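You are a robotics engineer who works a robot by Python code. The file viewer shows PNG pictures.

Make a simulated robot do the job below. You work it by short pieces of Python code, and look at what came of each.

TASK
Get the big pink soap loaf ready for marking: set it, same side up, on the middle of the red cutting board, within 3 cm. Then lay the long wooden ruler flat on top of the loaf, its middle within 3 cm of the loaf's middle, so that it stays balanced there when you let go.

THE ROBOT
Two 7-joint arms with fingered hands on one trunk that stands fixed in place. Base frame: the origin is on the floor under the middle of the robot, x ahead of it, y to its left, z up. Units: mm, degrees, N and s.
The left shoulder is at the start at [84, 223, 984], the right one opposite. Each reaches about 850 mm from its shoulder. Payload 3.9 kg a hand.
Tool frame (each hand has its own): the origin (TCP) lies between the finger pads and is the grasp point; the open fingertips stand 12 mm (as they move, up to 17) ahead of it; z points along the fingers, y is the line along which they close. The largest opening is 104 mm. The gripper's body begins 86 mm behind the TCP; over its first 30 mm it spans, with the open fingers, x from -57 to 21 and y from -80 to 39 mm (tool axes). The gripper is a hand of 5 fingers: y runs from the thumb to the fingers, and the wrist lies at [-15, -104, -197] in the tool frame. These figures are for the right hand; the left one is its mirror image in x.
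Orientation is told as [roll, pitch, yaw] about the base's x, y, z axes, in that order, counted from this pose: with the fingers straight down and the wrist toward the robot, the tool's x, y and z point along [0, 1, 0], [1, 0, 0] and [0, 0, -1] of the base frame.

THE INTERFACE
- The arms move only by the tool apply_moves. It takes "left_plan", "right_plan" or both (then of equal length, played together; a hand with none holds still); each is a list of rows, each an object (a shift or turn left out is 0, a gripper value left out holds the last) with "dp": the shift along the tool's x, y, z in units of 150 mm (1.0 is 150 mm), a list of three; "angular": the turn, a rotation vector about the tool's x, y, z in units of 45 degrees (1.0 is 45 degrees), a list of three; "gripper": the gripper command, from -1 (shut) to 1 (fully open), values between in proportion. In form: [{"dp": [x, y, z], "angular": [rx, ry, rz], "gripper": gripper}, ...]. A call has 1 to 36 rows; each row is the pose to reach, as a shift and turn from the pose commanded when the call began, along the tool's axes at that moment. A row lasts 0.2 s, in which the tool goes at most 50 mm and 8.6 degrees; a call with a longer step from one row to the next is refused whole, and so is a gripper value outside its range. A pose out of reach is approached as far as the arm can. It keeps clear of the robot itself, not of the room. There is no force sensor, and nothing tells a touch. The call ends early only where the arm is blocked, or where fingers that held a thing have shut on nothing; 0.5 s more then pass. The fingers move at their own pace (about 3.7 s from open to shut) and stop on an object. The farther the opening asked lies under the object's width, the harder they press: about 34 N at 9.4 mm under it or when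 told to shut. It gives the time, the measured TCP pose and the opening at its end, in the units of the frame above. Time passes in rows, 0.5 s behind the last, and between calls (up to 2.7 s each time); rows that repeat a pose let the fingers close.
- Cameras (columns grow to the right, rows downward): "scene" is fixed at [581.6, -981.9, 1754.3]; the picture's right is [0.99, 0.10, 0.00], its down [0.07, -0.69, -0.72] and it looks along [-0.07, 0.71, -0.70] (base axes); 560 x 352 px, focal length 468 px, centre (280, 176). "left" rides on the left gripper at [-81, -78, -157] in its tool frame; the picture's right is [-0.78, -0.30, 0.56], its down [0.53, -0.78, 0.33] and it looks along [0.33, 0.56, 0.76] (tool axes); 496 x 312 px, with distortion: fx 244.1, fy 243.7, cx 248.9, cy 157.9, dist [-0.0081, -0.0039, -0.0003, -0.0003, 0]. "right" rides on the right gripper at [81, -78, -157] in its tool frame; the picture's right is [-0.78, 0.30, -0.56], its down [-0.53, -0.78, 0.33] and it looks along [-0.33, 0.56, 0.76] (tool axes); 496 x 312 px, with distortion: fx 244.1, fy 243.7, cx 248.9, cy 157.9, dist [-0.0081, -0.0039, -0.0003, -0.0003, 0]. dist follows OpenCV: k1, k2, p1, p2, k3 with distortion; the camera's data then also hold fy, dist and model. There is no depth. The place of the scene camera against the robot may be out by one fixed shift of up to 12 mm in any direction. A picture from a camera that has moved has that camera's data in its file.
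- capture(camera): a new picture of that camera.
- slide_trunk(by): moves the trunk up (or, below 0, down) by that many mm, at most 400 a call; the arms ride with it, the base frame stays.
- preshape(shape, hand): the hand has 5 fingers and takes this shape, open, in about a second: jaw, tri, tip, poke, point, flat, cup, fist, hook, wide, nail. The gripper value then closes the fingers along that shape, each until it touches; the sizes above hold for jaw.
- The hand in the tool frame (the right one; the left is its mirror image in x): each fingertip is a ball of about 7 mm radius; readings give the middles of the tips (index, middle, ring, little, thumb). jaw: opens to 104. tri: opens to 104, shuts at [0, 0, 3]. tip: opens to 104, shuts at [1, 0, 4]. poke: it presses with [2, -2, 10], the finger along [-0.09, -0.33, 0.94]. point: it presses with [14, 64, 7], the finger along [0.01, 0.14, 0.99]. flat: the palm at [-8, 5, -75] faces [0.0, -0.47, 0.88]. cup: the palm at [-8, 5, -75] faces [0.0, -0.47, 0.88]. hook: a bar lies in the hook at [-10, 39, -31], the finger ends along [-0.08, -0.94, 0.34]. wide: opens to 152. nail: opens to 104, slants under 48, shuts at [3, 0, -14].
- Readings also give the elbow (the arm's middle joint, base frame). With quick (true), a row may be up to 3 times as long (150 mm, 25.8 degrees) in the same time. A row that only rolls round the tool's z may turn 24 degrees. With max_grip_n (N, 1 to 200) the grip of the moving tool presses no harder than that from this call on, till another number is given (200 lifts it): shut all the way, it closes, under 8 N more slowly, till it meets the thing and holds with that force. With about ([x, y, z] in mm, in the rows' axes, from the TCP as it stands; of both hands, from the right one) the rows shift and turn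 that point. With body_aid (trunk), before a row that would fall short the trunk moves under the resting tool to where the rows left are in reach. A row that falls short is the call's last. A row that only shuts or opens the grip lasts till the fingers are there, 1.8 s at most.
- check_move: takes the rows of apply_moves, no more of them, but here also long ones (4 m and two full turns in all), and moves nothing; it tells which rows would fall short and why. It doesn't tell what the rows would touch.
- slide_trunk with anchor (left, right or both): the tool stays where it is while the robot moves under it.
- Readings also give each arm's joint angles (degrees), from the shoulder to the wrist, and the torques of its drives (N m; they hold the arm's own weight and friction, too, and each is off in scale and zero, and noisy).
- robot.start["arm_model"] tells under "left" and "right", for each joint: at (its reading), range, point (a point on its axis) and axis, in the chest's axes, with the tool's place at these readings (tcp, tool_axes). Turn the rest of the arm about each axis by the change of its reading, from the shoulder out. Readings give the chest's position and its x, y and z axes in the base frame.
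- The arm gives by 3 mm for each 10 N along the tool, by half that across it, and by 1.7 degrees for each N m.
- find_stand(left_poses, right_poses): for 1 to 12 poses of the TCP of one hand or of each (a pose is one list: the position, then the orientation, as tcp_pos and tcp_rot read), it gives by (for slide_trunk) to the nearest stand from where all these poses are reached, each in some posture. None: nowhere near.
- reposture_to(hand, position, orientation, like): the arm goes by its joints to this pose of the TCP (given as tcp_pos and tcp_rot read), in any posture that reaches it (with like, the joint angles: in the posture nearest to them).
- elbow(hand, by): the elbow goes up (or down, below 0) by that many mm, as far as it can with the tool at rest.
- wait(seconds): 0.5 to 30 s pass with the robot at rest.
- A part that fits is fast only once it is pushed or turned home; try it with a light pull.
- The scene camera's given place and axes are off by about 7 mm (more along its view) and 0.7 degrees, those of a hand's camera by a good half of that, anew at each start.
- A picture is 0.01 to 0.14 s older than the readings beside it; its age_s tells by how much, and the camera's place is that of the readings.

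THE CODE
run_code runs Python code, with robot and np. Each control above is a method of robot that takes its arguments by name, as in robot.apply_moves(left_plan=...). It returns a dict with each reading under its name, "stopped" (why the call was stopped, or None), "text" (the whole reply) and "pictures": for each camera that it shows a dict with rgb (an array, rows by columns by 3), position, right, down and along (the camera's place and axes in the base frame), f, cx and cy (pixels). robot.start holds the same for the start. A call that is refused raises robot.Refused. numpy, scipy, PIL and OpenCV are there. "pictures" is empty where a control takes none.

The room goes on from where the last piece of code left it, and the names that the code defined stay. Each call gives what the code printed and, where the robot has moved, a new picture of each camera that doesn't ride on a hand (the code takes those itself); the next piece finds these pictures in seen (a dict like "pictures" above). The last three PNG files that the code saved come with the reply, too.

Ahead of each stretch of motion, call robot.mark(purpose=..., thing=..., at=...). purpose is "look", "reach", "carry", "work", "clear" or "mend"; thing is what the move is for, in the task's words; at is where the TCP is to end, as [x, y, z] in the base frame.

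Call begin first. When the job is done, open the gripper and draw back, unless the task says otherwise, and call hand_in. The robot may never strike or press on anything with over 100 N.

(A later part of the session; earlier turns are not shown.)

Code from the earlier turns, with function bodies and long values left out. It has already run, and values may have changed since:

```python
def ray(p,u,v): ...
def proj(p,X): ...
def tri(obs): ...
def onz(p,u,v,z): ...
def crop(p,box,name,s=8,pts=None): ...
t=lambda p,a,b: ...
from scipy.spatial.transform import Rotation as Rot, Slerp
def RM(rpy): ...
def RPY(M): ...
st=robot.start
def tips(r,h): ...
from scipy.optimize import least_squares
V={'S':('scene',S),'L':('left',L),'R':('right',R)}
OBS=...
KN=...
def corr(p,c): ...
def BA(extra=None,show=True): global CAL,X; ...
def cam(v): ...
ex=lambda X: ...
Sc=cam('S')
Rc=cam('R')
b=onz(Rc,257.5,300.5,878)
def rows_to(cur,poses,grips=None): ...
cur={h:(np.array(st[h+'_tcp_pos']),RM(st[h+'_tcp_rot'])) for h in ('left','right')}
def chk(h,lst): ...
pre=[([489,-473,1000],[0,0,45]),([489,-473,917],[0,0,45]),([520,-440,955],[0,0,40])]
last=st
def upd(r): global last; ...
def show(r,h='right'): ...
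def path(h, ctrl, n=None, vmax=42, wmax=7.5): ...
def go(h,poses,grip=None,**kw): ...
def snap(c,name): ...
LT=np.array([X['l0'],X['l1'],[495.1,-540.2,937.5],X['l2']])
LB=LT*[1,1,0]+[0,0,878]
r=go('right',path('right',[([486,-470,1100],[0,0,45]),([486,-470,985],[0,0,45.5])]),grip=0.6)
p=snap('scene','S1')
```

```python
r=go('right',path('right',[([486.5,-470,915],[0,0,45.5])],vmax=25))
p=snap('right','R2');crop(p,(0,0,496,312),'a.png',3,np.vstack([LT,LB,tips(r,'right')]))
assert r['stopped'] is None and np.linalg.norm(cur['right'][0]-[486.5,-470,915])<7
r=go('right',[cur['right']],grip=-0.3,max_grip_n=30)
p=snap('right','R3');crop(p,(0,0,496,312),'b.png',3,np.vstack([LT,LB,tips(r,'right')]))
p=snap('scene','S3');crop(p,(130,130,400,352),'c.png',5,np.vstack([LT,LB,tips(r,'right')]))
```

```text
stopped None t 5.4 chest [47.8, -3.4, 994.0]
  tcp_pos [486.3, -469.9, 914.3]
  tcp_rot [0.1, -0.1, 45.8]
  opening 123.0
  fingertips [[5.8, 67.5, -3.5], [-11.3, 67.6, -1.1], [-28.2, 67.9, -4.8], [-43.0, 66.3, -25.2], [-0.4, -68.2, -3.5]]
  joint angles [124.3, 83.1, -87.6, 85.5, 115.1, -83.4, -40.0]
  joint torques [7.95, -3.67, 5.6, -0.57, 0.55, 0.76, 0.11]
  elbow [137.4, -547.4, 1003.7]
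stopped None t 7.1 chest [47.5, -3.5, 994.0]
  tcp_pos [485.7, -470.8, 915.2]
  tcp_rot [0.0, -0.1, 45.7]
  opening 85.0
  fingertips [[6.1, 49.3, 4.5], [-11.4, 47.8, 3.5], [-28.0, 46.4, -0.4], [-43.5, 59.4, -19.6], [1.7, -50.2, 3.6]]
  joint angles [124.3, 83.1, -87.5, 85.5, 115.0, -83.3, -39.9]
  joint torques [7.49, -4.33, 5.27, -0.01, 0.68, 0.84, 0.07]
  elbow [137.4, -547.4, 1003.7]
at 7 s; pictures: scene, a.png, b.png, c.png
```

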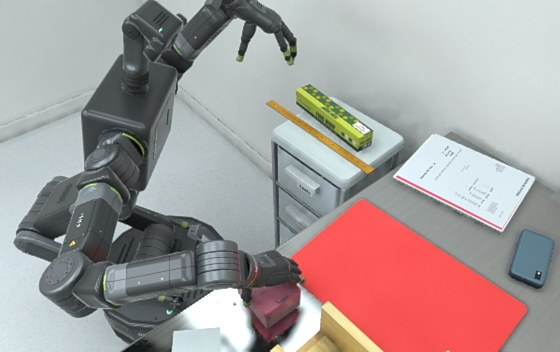

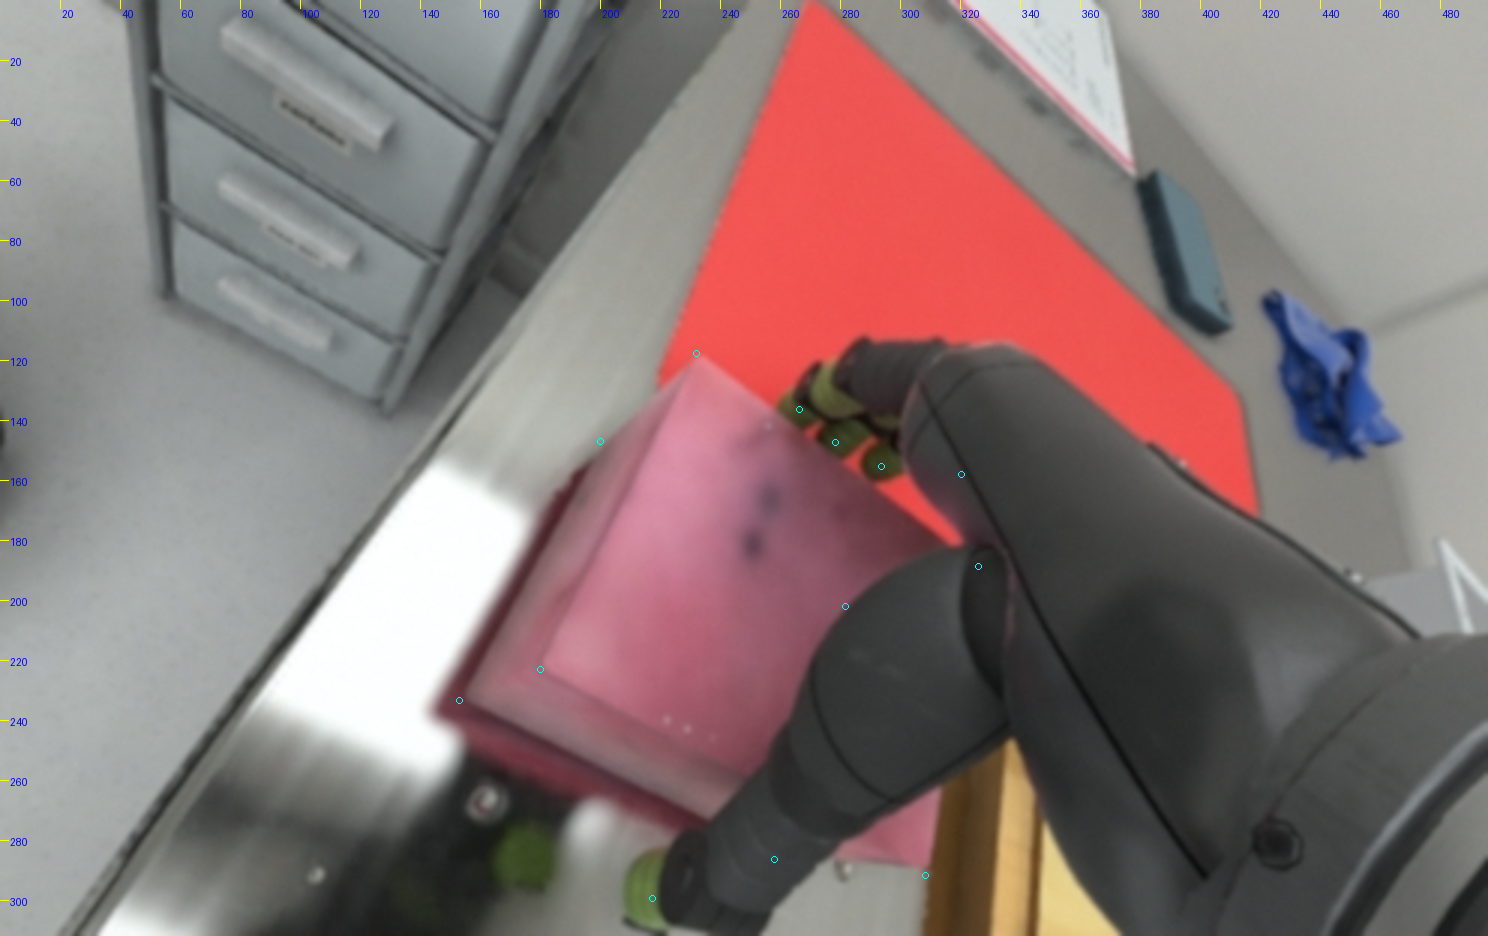

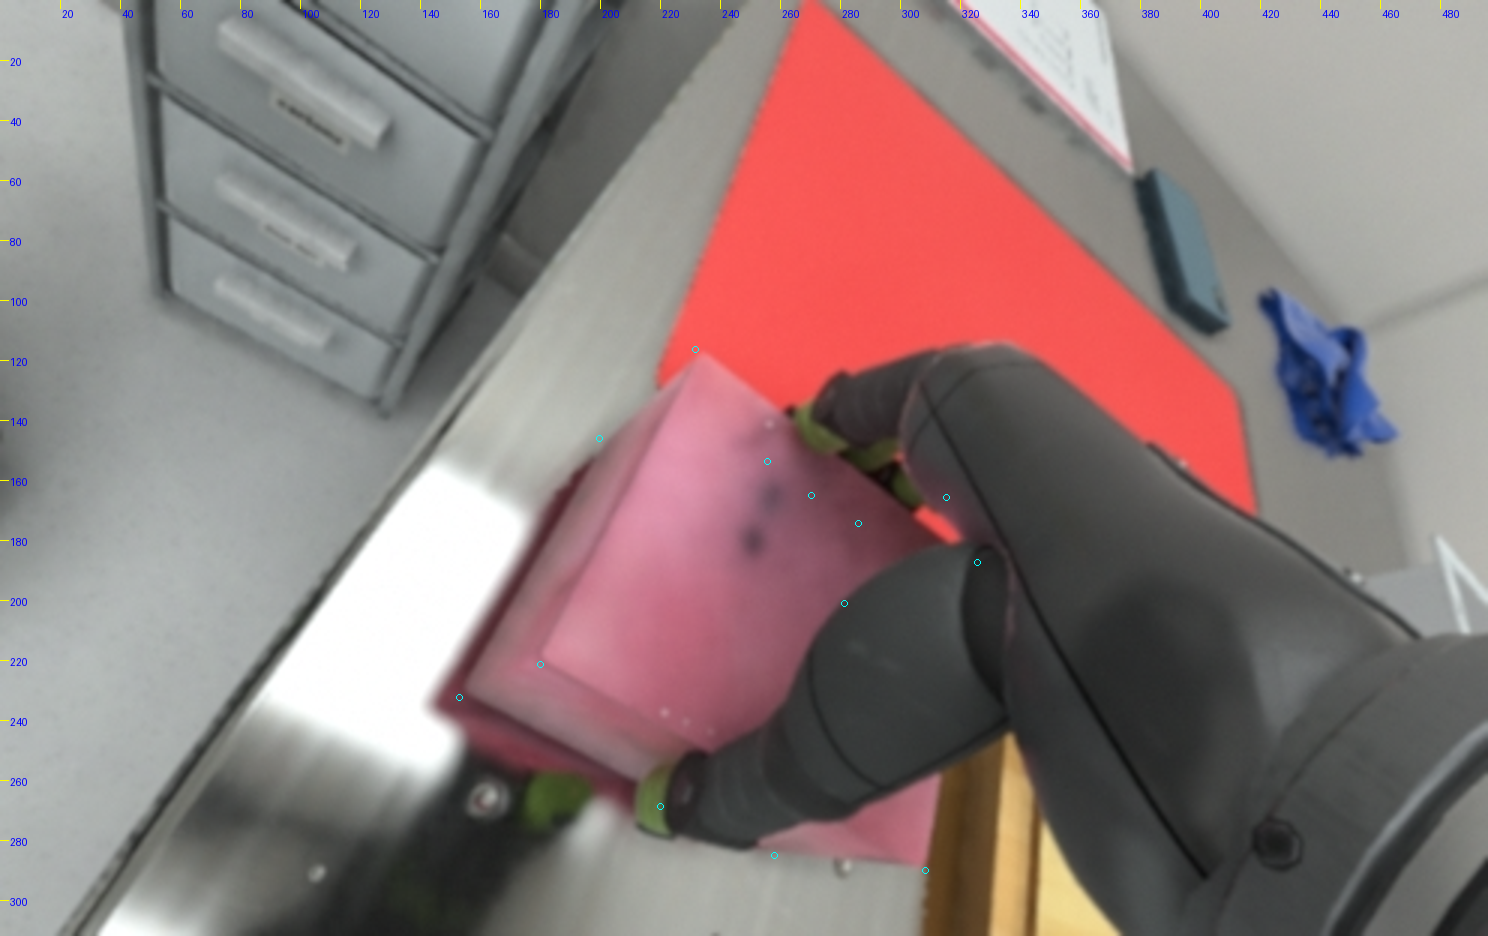

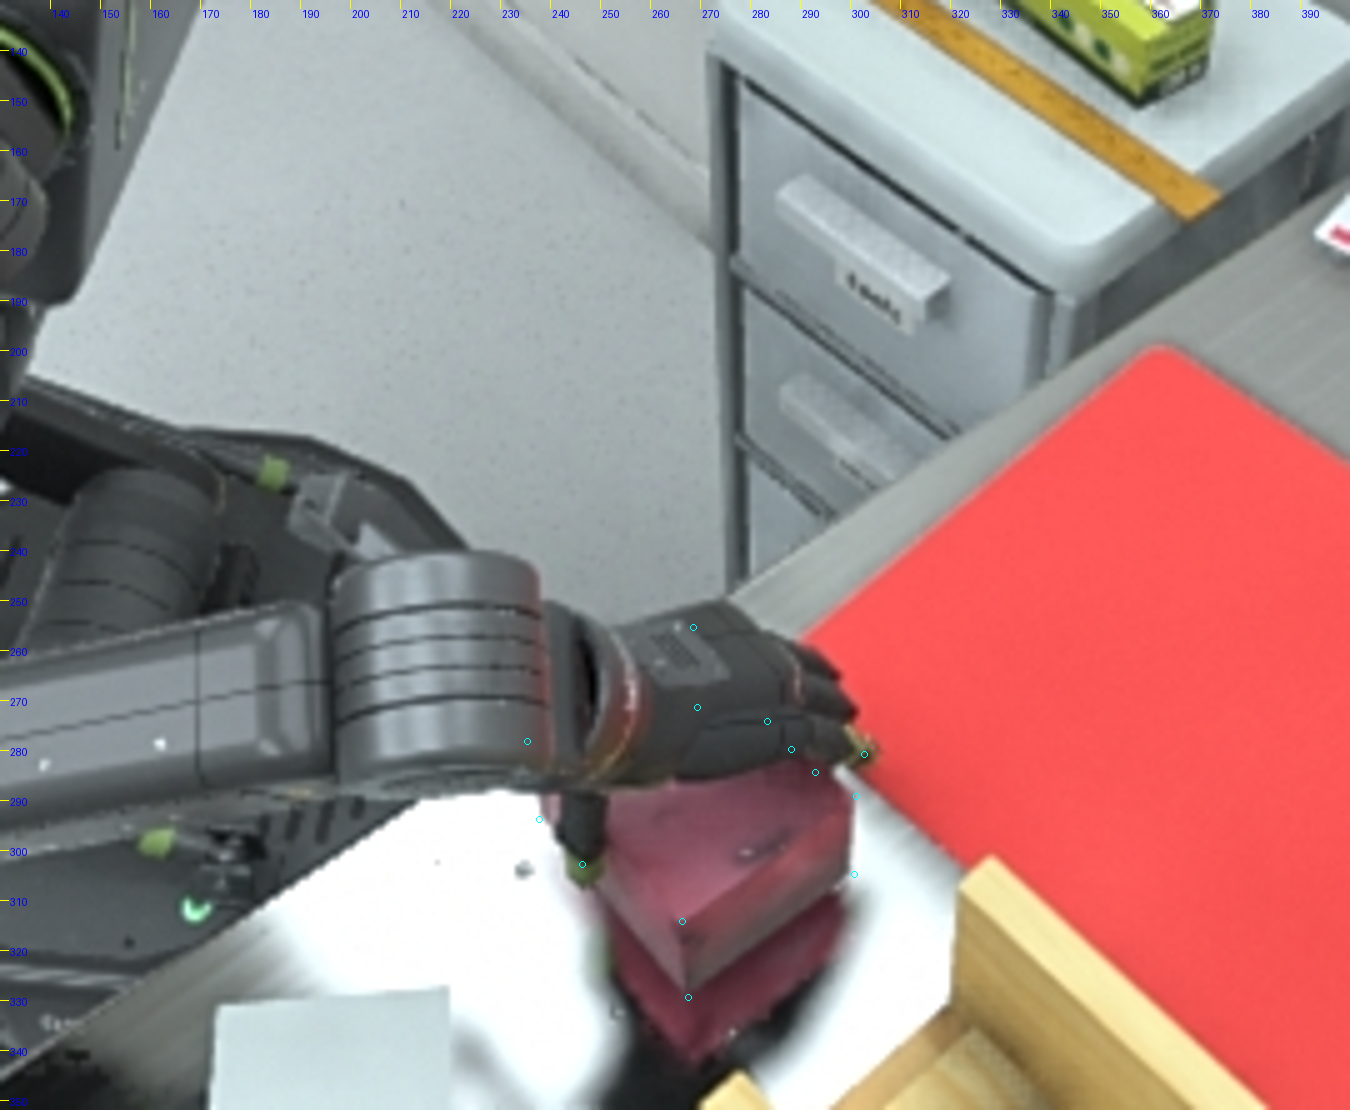

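```python
for n,uv in dict(l0=(196.3,154),l1=(150.3,238.7),l1b=(136.5,242.3),spot=(209.3,203.7),drop=(142.3,269),bNL=(245.7,30),str1=(350,73),pcam=(377.5,112.5)).items(): OBS[n]['R1']=uv
for n,uv in dict(l0=(233.3,117.7),l1=(180.5,222.5),l1b=(155.3,231.3),spot=(250.7,181.3),drop=(162.3,267.3),bFL=(413.7,131),str1=(377,55)).items(): OBS[n]['R2']=uv
OBS['l3']={'S':(266.6,314.3),'R2':(308.7,289)};OBS['drop2']={'S':(276.7,336.2),'R2':(281.3,289.7)};OBS['drop3']={'S1':(217.6,302.3),'R1':(99.3,288.2),'R2':(105.7,291.7)}
KN.append(('S3',tips(last,'right')[4],(247,303.6)))
BA(ex)
pg=cur['right'][0].copy()
robot.mark(purpose='carry',thing='big pink soap loaf',at=[763,-415,918])
r=go('right',path('right',[(pg+[0,0,25],[0,0,45.5]),(pg+[12,15,35],[0,0,43])],vmax=14))
p=snap('right','R4');crop(p,(0,0,496,312),'b.png',3,tips(r,'right'))
```

```text
[[-1.05  4.65  9.38 -0.42 -0.85  0.3 ]
 [-0.04 -0.22  1.07  0.    0.17  0.25]
 [-0.64  0.32 -3.17  0.31 -0.04 -0.07]] 24.011942406548556
bNL [ 685.5 -169.5  882.7] {'S': [0.0, 1.0], 'L': [-0.6, -0.4], 'R': [0.0, 0.1], 'R1': [-1.0, -0.1]}
bNR [ 503.2 -393.4  882.4] {'S': [-0.4, 0.0], 'R': [0.1, -0.4]}
bFL [1017.6 -440.5  882.4] {'S': [-0.1, -0.1], 'R': [-0.5, -0.4], 'R2': [0.4, 0.4]}
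rA [711.6 -11.2 813.8] {'S': [0.2, -0.3], 'L': [0.1, 0.0], 'R': [-0.1, 0.1]}
rB [731.6  10.7 814. ] {'S': [0.0, 0.0], 'L': [0.1, -0.2], 'R': [-0.2, -0.0]}
str0 [774.7 -89.3 888.8] {'S': [0.1, -0.1], 'L': [0.0, 0.1], 'R': [0.0, 0.0]}
str1 [1004.4 -243.5  888.7] {'S': [-0.1, 0.1], 'L': [0.0, 0.1], 'R': [-0.6, -0.3], 'R1': [-0.1, -0.0], 'R2': [1.1, 0.4]}
papFL [1128.   -59.5  887.3] {'S': [0.1, -0.2], 'L': [0.2, 0.1]}
tabC [944.9 120.9 879.5] {'S': [-0.0, 0.0], 'L': [-0.0, -0.0]}
dot1 [637.7 132.2 836.7] {'S': [0.0, -0.0], 'L': [0.0, 0.0]}
dot2 [660.4 107.6 836.4] {'S': [0.0, -0.0], 'L': [0.0, 0.0]}
boxB [683.5  81.2 813.3] {'S': [-0.1, 0.1], 'L': [-0.1, -0.0]}
boxT [724.  118.1 868.5] {'S': [0.0, -0.0], 'L': [0.0, 0.0]}
boxT2 [479.2 305.9 868.5] {'S': [-0.1, 0.2], 'L': [-0.1, -0.0]}
boxT3 [523.  344.6 868.4] {'S': [0.0, -0.1], 'L': [0.1, -0.0]}
l0 [ 482.6 -405.2  938.2] {'S': [0.0, 0.1], 'R': [0.2, -0.5], 'R1': [-0.0, 0.0], 'R2': [-0.2, 0.0]}
l1 [ 422.  -467.   937.5] {'S': [-0.8, -0.2], 'R': [0.3, -0.1], 'R1': [0.3, -0.3], 'R2': [-0.1, 0.1]}
l2 [ 556.3 -479.5  938.5] {'S': [0.2, -0.0], 'R': [-0.1, 0.3]}
l1b [ 423.5 -466.   878.2] {'S': [-0.1, 0.2], 'R': [0.3, -0.0], 'R1': [0.2, -0.2], 'R2': [-0.2, 0.0]}
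spot [ 479.3 -455.3  937.5] {'S': [0.1, 0.2], 'R': [-0.1, 0.1], 'R1': [-0.5, 0.1], 'R2': [0.4, -0.1]}
drop [ 421.4 -491.9  880.4] {'S': [0.2, 0.1], 'R': [0.1, 0.0], 'R1': [-0.3, 0.4], 'R2': [0.1, -0.4]}
pcam [1052.  -364.3  889.9] {'S': [-0.0, -0.2], 'R': [-0.5, -0.2], 'R1': [0.2, 1.0]}
cloth [ 852.8 -148.7  266.6] {'L': [-0.0, 0.2], 'R': [0.2, -0.1]}
l3 [ 495.7 -539.1  937.9] {'S': [0.2, -0.2], 'R2': [-0.0, 0.1]}
drop2 [ 515.1 -553.   881.2] {'S': [0.0, -0.0], 'R2': [-0.0, 0.0]}
drop3 [ 385.1 -491.9  881.2] {'S1': [-0.0, 0.0], 'R1': [-0.8, 0.1], 'R2': [0.4, -0.1]}
[('S', [0.7, -0.6]), ('S', [0.2, 0.2]), ('S', [0.9, -0.4]), ('S', [-0.1, 0.3]), ('L', [1.2, 0.0]), ('L', [-0.3, -0.6]), ('L', [0.0, 0.9]), ('L', [-0.3, 0.2]), ('R', [0.3, 0.7]), ('R', [0.5, 0.8]), ('R', [0.4, 0.9]), ('R', [-0.2, -1.7]), ('S3', [-0.7, -0.2])]
stopped None t 8.6 chest [47.5, -2.7, 993.2]
  tcp_pos [497.0, -455.8, 951.4]
  tcp_rot [0.2, 0.2, 43.2]
  opening 85.0
  fingertips [[6.1, 49.3, 4.5], [-11.4, 47.8, 3.5], [-26.7, 47.0, 0.2], [-43.0, 56.7, -20.0], [-0.5, -49.9, 2.9]]
  joint angles [126.7, 79.1, -84.6, 84.1, 112.9, -86.5, -33.1]
  joint torques [11.08, -4.96, 7.15, -0.83, 0.82, 1.16, 0.11]
  elbow [160.9, -541.1, 1012.9]
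at 9 s; pictures: scene, b.png
```

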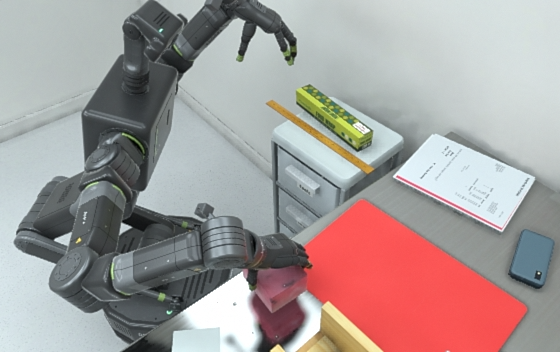

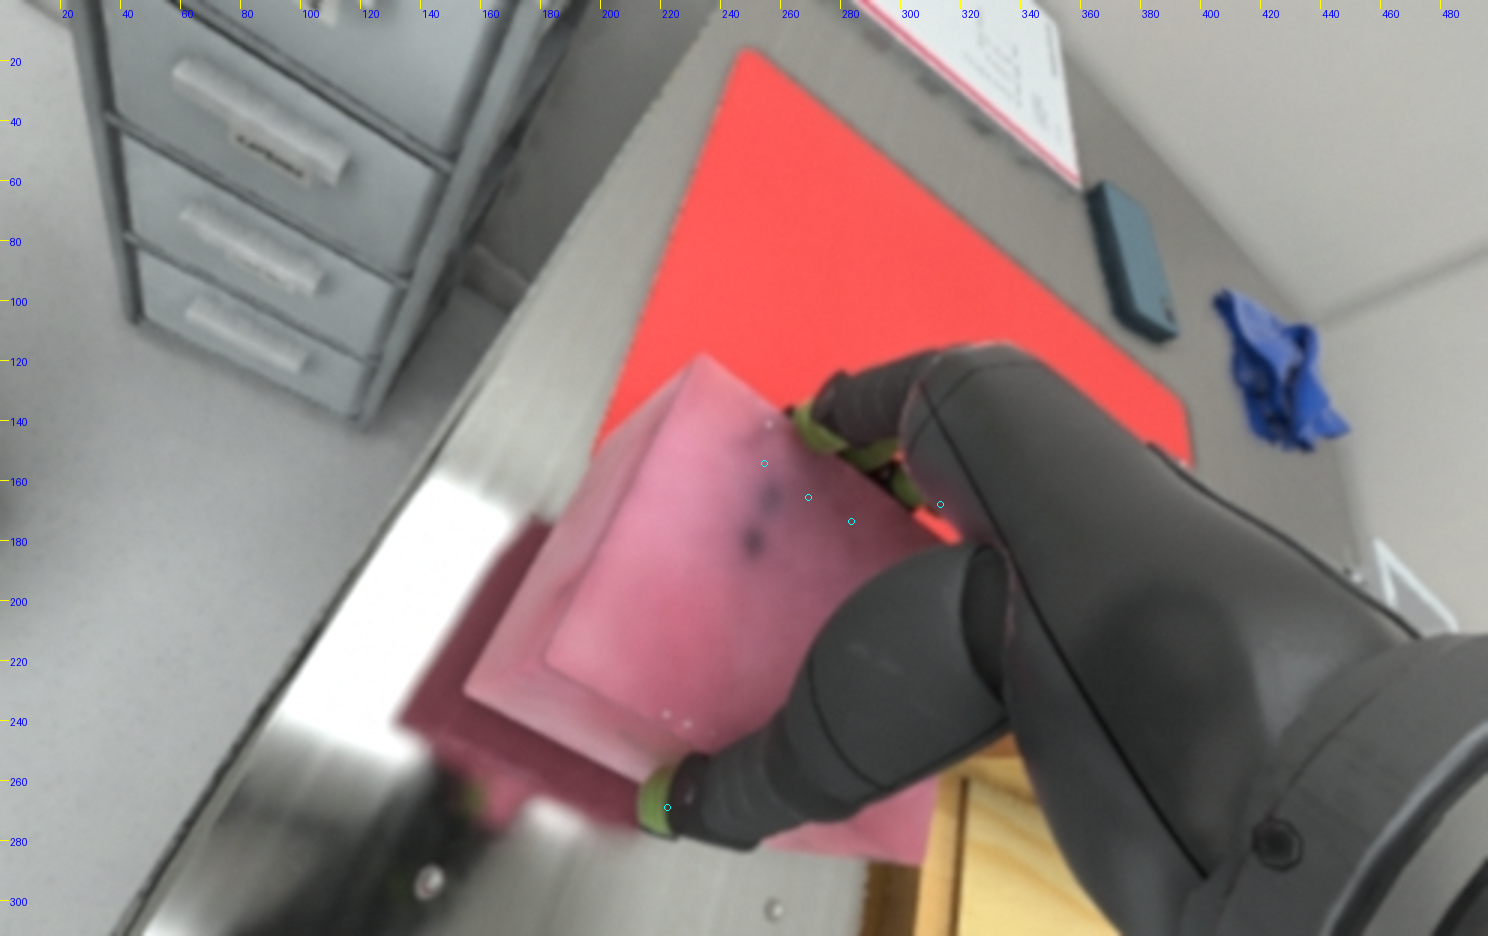

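```python
BC=(X['bNR']+X['bFL'])/2
tg=np.array([762,-413.5,917.5])
ps=path('right',[([550,-365,958],[0,0,25]),([700,-380,955],[0,0,-25]),([762,-413.5,955],[0,0,-39]),(tg+[0,0,7],[0,0,-39])],vmax=34,wmax=7)
ps+=[(tg+[0,0,d],RM([0,0,-39])) for d in (4,1.5,0)]
print(len(ps),min(np.linalg.norm(p[:2]-[609,-519]) for p,M in ps));print([p.round().tolist() for p,M in ps])
c=robot.check_move(right_plan=rows_to(cur['right'],ps));print(c['text'])
if 'every row is in reach' in c['text']:
    r=go('right',ps)
    p=snap('right','R5');crop(p,(0,0,496,312),'a.png',3,np.vstack([BC,X['bNL'],X['bFL'],X['bNR']]))
    p=snap('scene','S5');crop(p,(260,150,560,352),'b.png',5,np.vstack([BC,tips(r,'right')]))
    p=snap('left','L5');crop(p,(0,0,496,312),'c.png',3)
```

```text
20 124.19231869398438
[[499.0, -453.0, 952.0], [505.0, -443.0, 952.0], [517.0, -431.0, 953.0], [533.0, -418.0, 954.0], [553.0, -408.0, 955.0], [573.0, -400.0, 955.0], [593.0, -395.0, 955.0], [614.0, -392.0, 955.0], [635.0, -391.0, 955.0], [656.0, -391.0, 954.0], [677.0, -392.0, 953.0], [699.0, -395.0, 952.0], [722.0, -400.0, 949.0], [741.0, -405.0, 944.0], [756.0, -411.0, 937.0], [762.0, -413.0, 928.0], [762.0, -414.0, 924.0], [762.0, -414.0, 922.0], [762.0, -414.0, 919.0], [762.0, -414.0, 918.0]]
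every row is in reach
right fingertips at the last pose, as now bent (base frame): [[806.0, -441.0, 913.0], [794.0, -453.0, 913.0], [784.0, -465.0, 917.0], [781.0, -484.0, 937.0], [725.0, -383.0, 913.0]]
stopped None t 13.4 chest [50.5, -2.6, 993.6]
  tcp_pos [765.6, -414.3, 917.1]
  tcp_rot [-0.1, -0.3, -39.1]
  opening 84.7
  fingertips [[6.1, 49.3, 4.5], [-10.9, 46.7, 4.1], [-26.7, 47.0, 0.2], [-43.0, 56.7, -20.0], [-0.5, -49.9, 2.9]]
  joint angles [120.9, 28.2, -100.2, 33.0, 73.7, -72.9, 45.1]
  joint torques [22.15, -1.88, 3.01, -2.08, -0.77, 1.01, 0.06]
  elbow [371.2, -360.0, 1059.0]
at 13 s; pictures: scene, a.png, b.png, c.png
```

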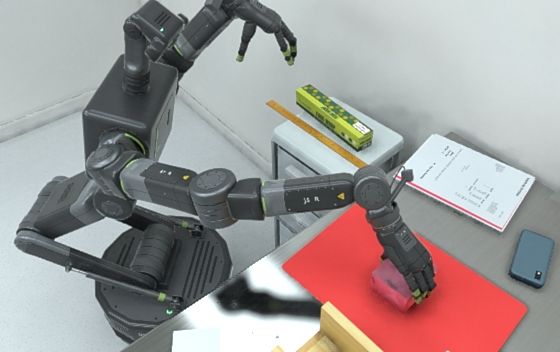

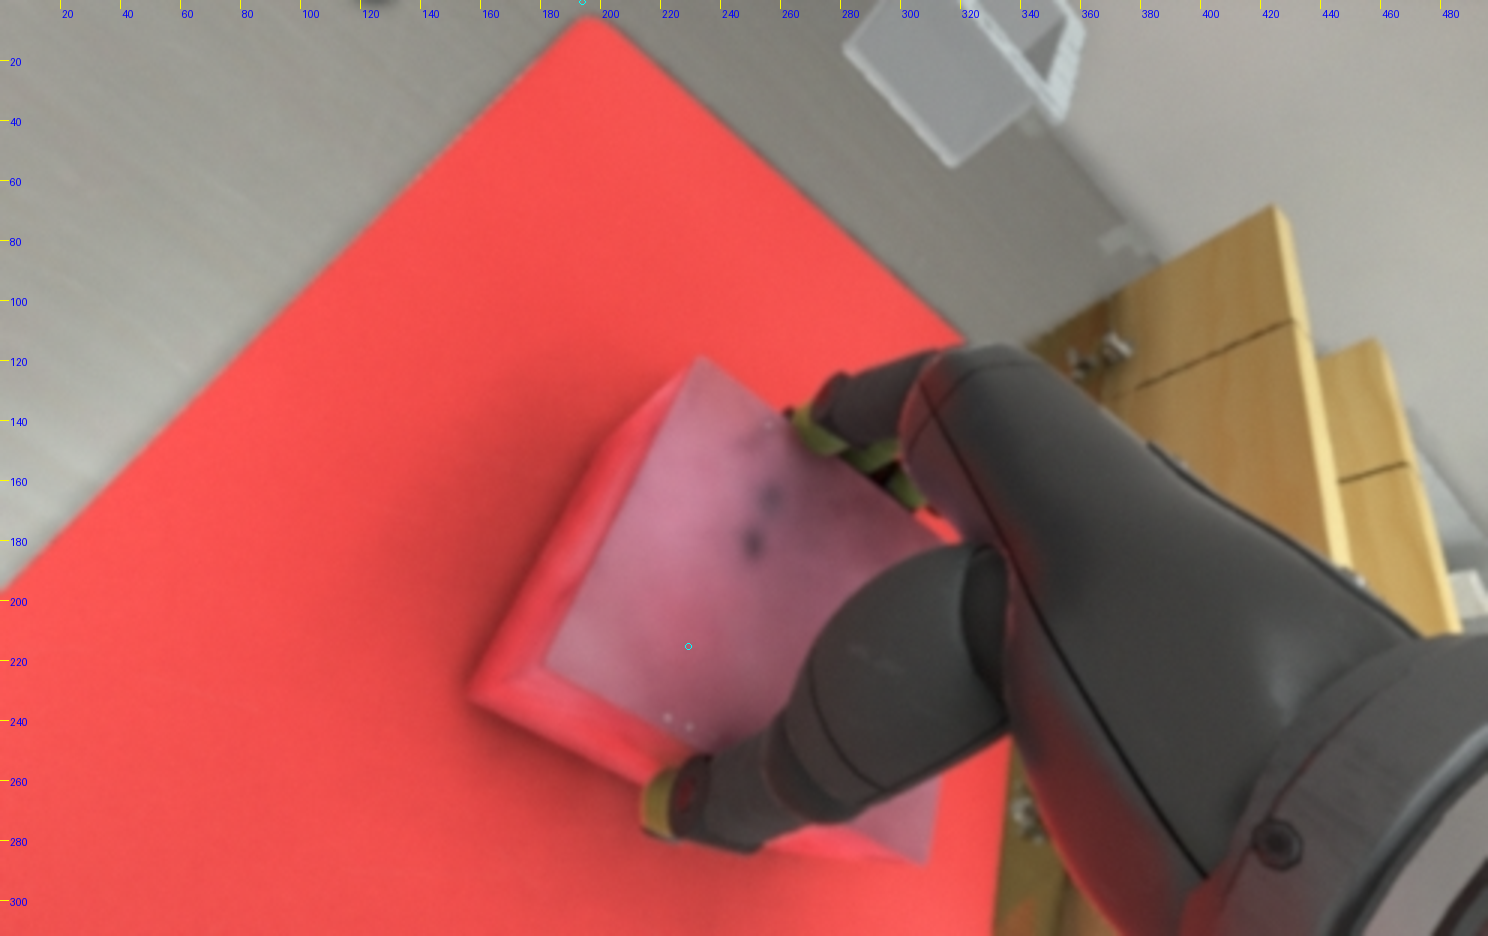

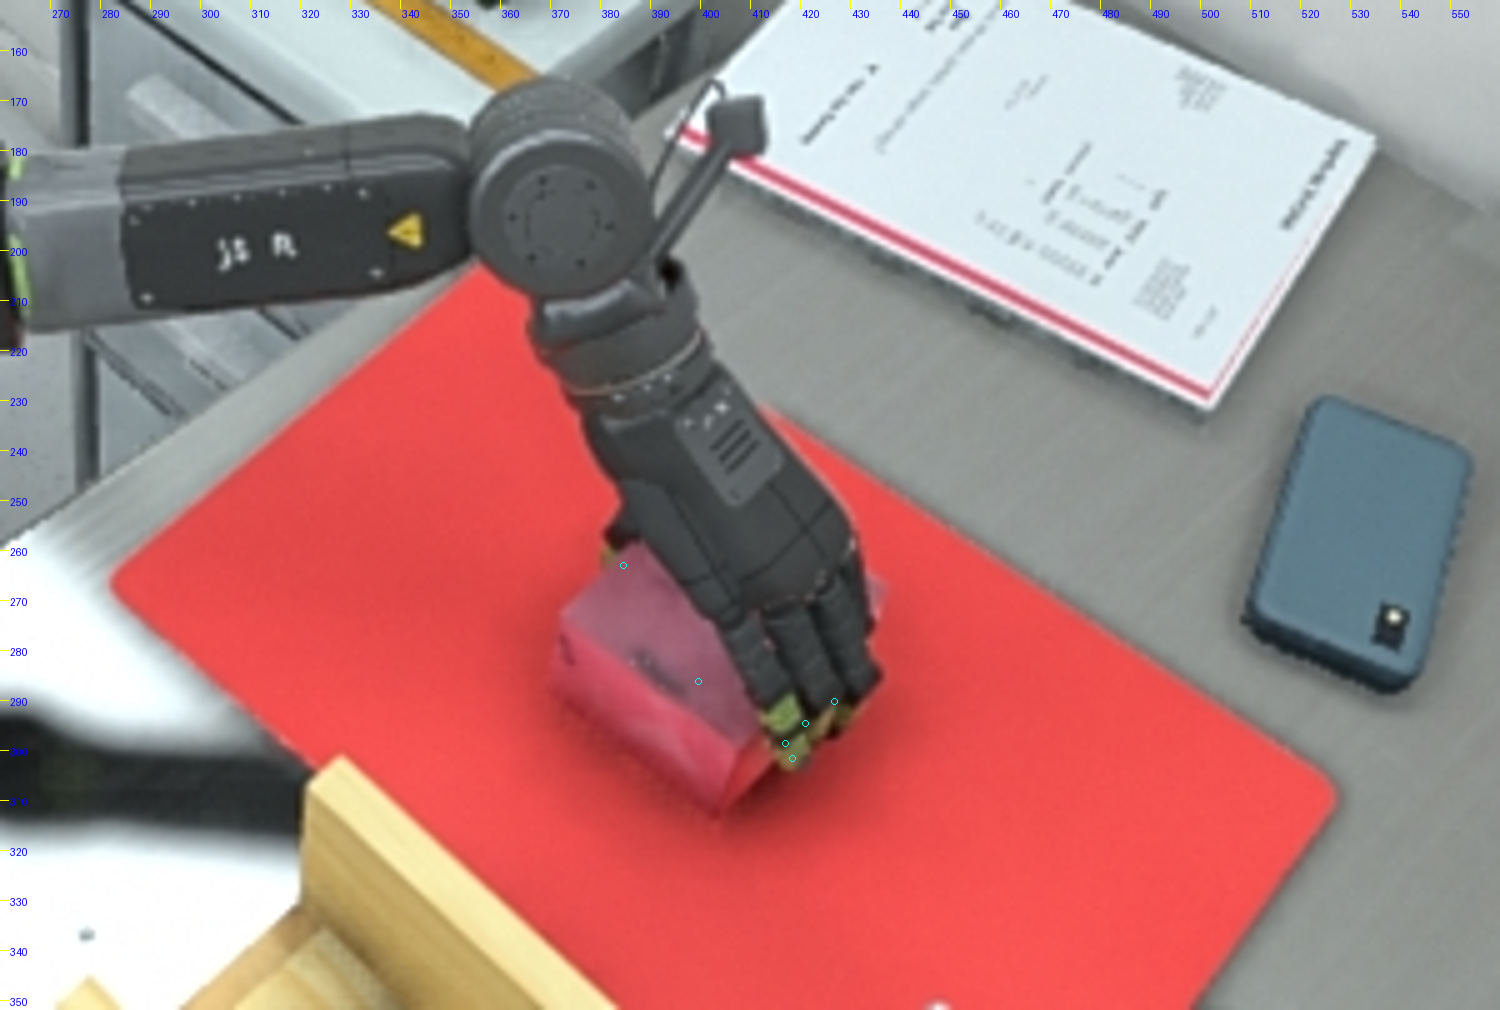

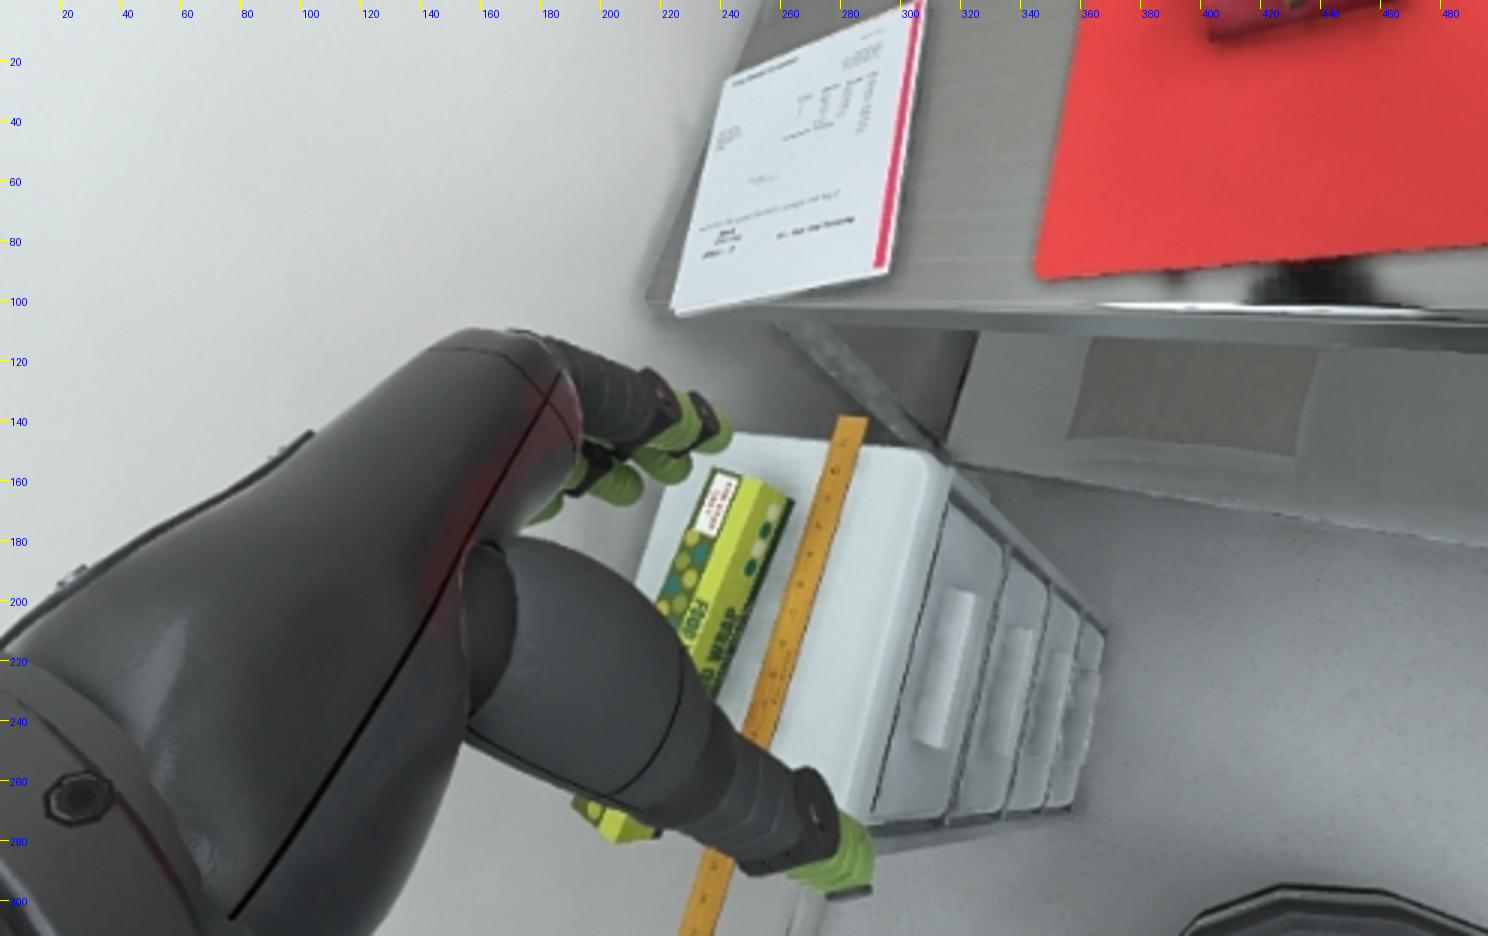

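```python
def loafpts(c,yaw,ztop):
    M=Rot.from_euler('z',yaw,degrees=True).as_matrix()
    top=np.array([[42.6,52,0],[-42.6,52,0],[-42.6,-52,0],[42.6,-52,0]])@M.T+[c[0],c[1],ztop]
    return np.vstack([top,top-[0,0,59]])
def fitloaf(obs,x0=[763,-417,-39,941]):
    f=lambda x:np.concatenate([proj(cam(v),loafpts(x[:2],x[2],x[3])[i])[0]-uv for v,i,uv in obs])
    s=least_squares(f,x0);print(s.x.round(1),s.fun.round(1));return s.x
x=fitloaf([('S5',2,(372,272.3)),('S5',3,(407,298.7)),('S5',0,(437.3,268.5)),('S5',7,(403.5,313.5)),('S5',6,(369.5,287)),('L5',5,(403,14))])
x2=fitloaf([('R5',0,(233.5,118.3)),('R5',1,(181,221.5)),('R5',2,(309,288.3)),('R5',5,(156,232))])
crop(cam('L5'),(380,0,496,50),'a.png',12,loafpts(x[:2],x[2],x[3]));crop(cam('S5'),(355,240,450,325),'b.png',12,loafpts(x[:2],x[2],x[3]))
for z in (878,882.5,886):
    pts=[onz(cam('R5'),*uv,z) for uv in [(196.3,3),(0,197),(100,97.5),(322,113.5),(337,247),(330.3,311)]]
    print(z,[((q-BC)[:2]@np.array([[.775,.632],[-.632,.775]])).round(1).tolist() for q in pts])
print([((X[n]-BC)[:2]@np.array([[.775,.632],[-.632,.775]])).round(1).tolist() for n in ('bFL','bNL','bNR')])
show(last,'left')
```

```text
[ 762.2 -414.8  -40.5  941.3] [ 0.4 -0.5  0.4  0.2  0.7 -1.1 -1.3  0.9 -0.6  0.7 -0.3  0. ]
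[ 762.1 -418.3  -39.6  939.8] [-0.4  0.6  1.2 -0.6  0.3  0.  -1.6  0.1]
878 [[219.9, 142.0], [-59.8, 142.5], [33.8, 142.2], [220.8, -88.2], [34.8, -149.8], [-34.5, -149.1]]
882.5 [[213.2, 140.8], [-60.2, 141.3], [31.3, 141.0], [214.1, -84.2], [32.3, -144.5], [-35.5, -143.7]]
886 [[207.9, 139.8], [-60.6, 140.3], [29.3, 140.0], [208.9, -81.1], [30.3, -140.3], [-36.3, -139.6]]
[[214.3, 144.3], [-214.5, 144.4], [-214.3, -144.3]]
stopped None t 13.4 chest [50.5, -2.6, 993.6]
  tcp_pos [435.3, -32.9, 1180.6]
  tcp_rot [0.2, 0.3, 0.0]
  opening 103.5
  fingertips [[-6.6, 58.4, 3.3], [11.3, 59.8, 4.0], [28.5, 60.0, 0.2], [43.1, 57.1, -18.6], [0.2, -58.8, 1.6]]
  joint angles [147.8, 5.6, -65.7, 75.8, 89.4, -115.5, 71.4]
  joint torques [17.12, 1.99, 4.73, -3.3, -0.9, 0.26, 0.04]
  elbow [319.4, 235.3, 1209.2]
at 13 s; pictures: a.png, b.png
```

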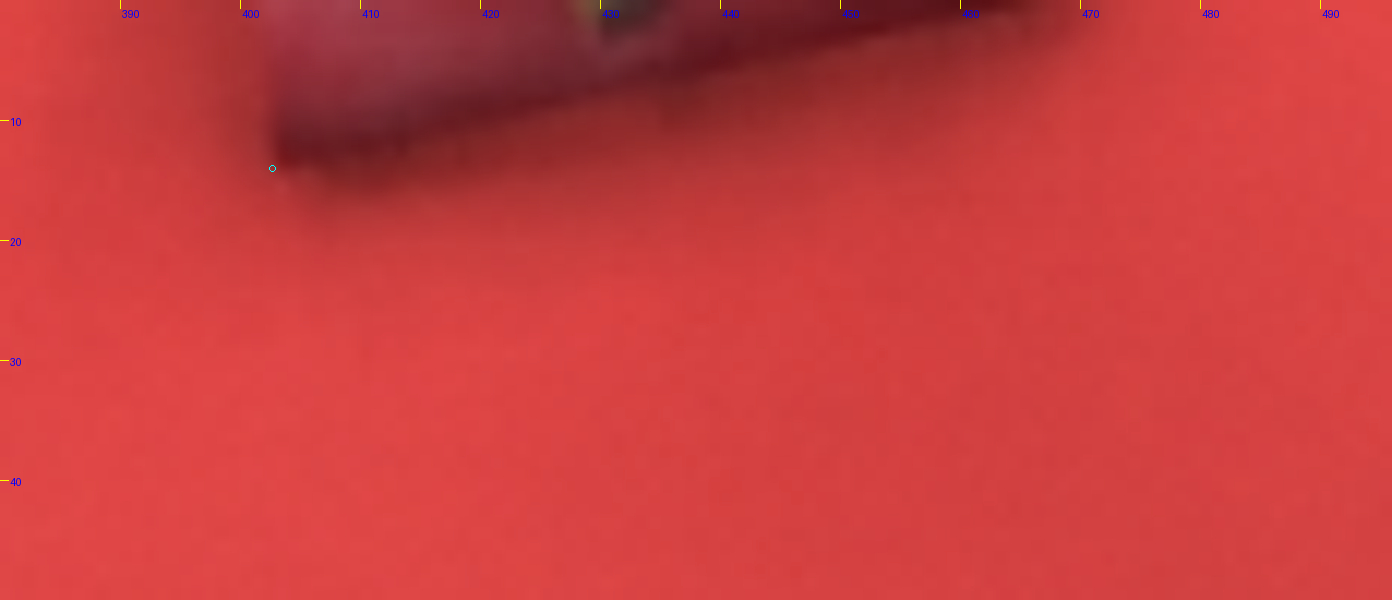

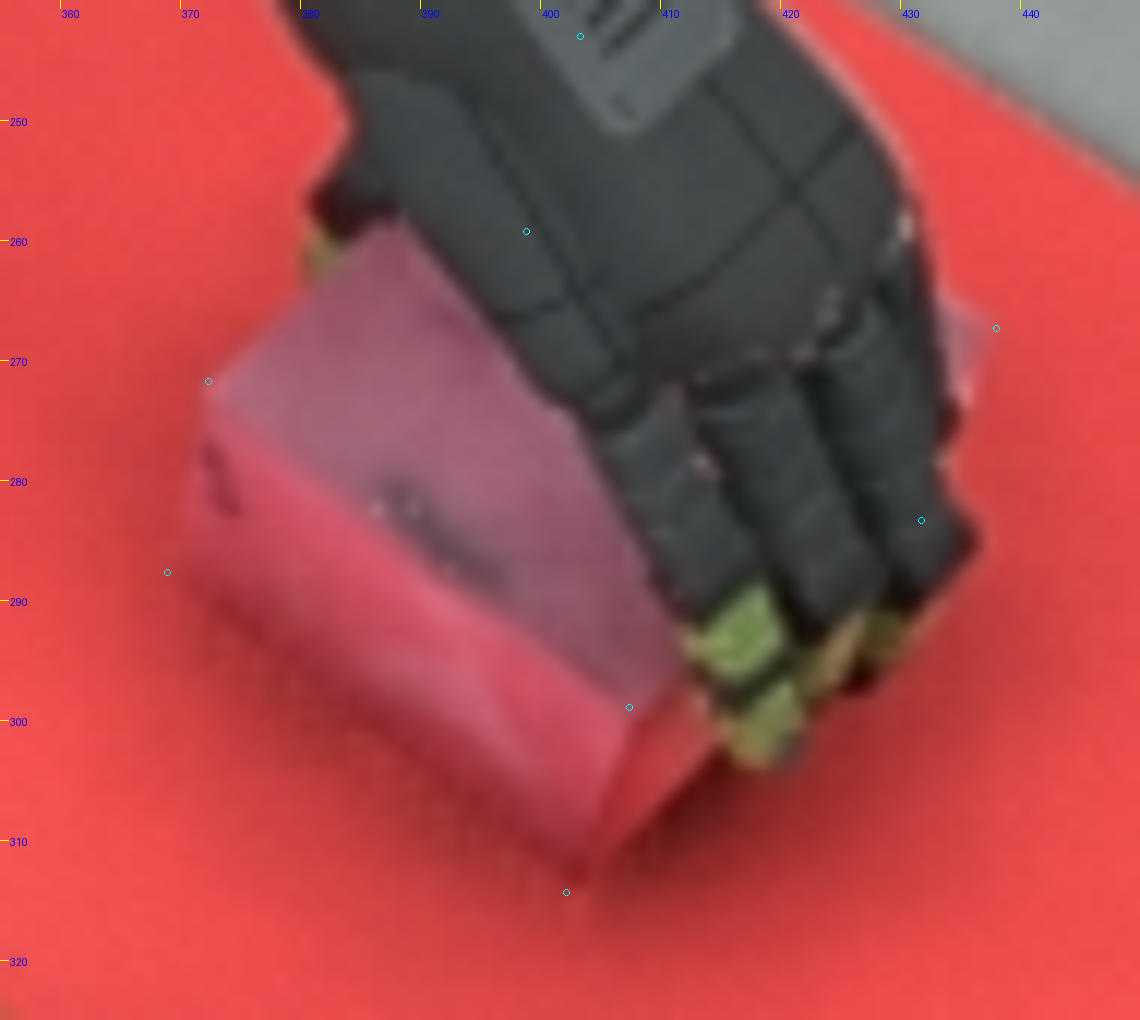

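```python
p0,M0=cur['right']
robot.mark(purpose='clear',thing='big pink soap loaf',at=[757,-408,968])
r=go('right',[(p0-[0,0,1],M0)]*4+[(p0+[0,0,d],M0) for d in (5,16,30)]+[(p0+[-3,2,43],M0),(p0+[-8,5,51],M0)],grip=0.5)
p=snap('scene','S6');crop(p,(355,220,460,325),'a.png',10,loafpts(x[:2],x[2],x[3]))
p=snap('right','R6');crop(p,(0,0,496,312),'b.png',3,loafpts(x[:2],x[2],x[3]))
Sc=cam('S');zr=X['rA'][2]
rC,rD=onz(Sc,265.3,103.3,zr),onz(Sc,272.3,99.6,zr)
E0=(rC+rD)/2;E1=(X['rA']+X['rB'])/2;sd=(E1-E0)/np.linalg.norm(E1-E0);nd=np.array([-sd[1],sd[0],0])
print(E0,E1,np.linalg.norm(E1-E0),np.degrees(np.arctan2(sd[1],sd[0])))
sn=lambda q:(round((q-E0)@sd,1),round((q-E0)@nd,1),round(q[2],1))
print('cab edge',sn(onz(Sc,288,119.5,zr-3)),sn(onz(Sc,297,115,zr-3)),'box',sn(X['boxT2']),sn(X['boxT3']),sn(X['boxB']))
print('wall',onz(Sc,815/3,540/3,0),onz(Sc,700/3,455/3,0))
G=E0+sd*55
chk('right',[([680,-300,985],[0,0,-15]),([560,-50,940],[0,0,20]),([450,200,900],[0,0,40]),([G[0],G[1],880],[0,0,47]),([G[0],G[1],808],[0,0,47]),([G[0],G[1],900],[0,0,47]),([540,-33,940],[0,0,48]),([627,-305,975],[0,0,50]),([627,-305,938],[0,0,50])]);print(G)
```

```text
stopped None t 16.3 chest [48.5, -1.7, 994.1]
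  tcp_pos [756.8, -409.2, 968.1]
  tcp_rot [-0.1, -0.3, -39.1]
  opening 112.0
  fingertips [[4.9, 64.1, -0.4], [-10.6, 64.1, 1.8], [-27.1, 64.7, -1.8], [-42.9, 61.2, -23.6], [0.0, -64.3, -1.5]]
  joint angles [124.8, 25.9, -98.0, 29.0, 73.3, -77.4, 41.3]
  joint torques [18.44, -1.04, 1.96, -0.87, -0.53, 0.73, 0.11]
  elbow [371.0, -350.7, 1082.7]
[388.35 310.   813.8 ] [ 7.21607575e+02 -2.47422264e-01  8.13924035e+02] 455.3175700732878 -42.95211665647337
cab edge (np.float64(114.3), np.float64(-14.7), np.float64(810.8)) (np.float64(116.1), np.float64(23.0), np.float64(810.8)) box (np.float64(69.3), np.float64(58.9), np.float64(868.5)) (np.float64(74.9), np.float64(117.1), np.float64(868.4)) (np.float64(371.9), np.float64(33.7), np.float64(813.3))
wall [323.6 741.8   0. ] [ 82.1 944.2  -0. ]
every row is in reach
right fingertips at the last pose, as now bent (base frame): [[664.0, -253.0, 937.0], [676.0, -263.0, 936.0], [688.0, -274.0, 939.0], [699.0, -286.0, 960.0], [585.0, -355.0, 938.0]]
[428.6057859  272.52372114 813.81498278]
at 16 s; pictures: scene, a.png, b.png
```

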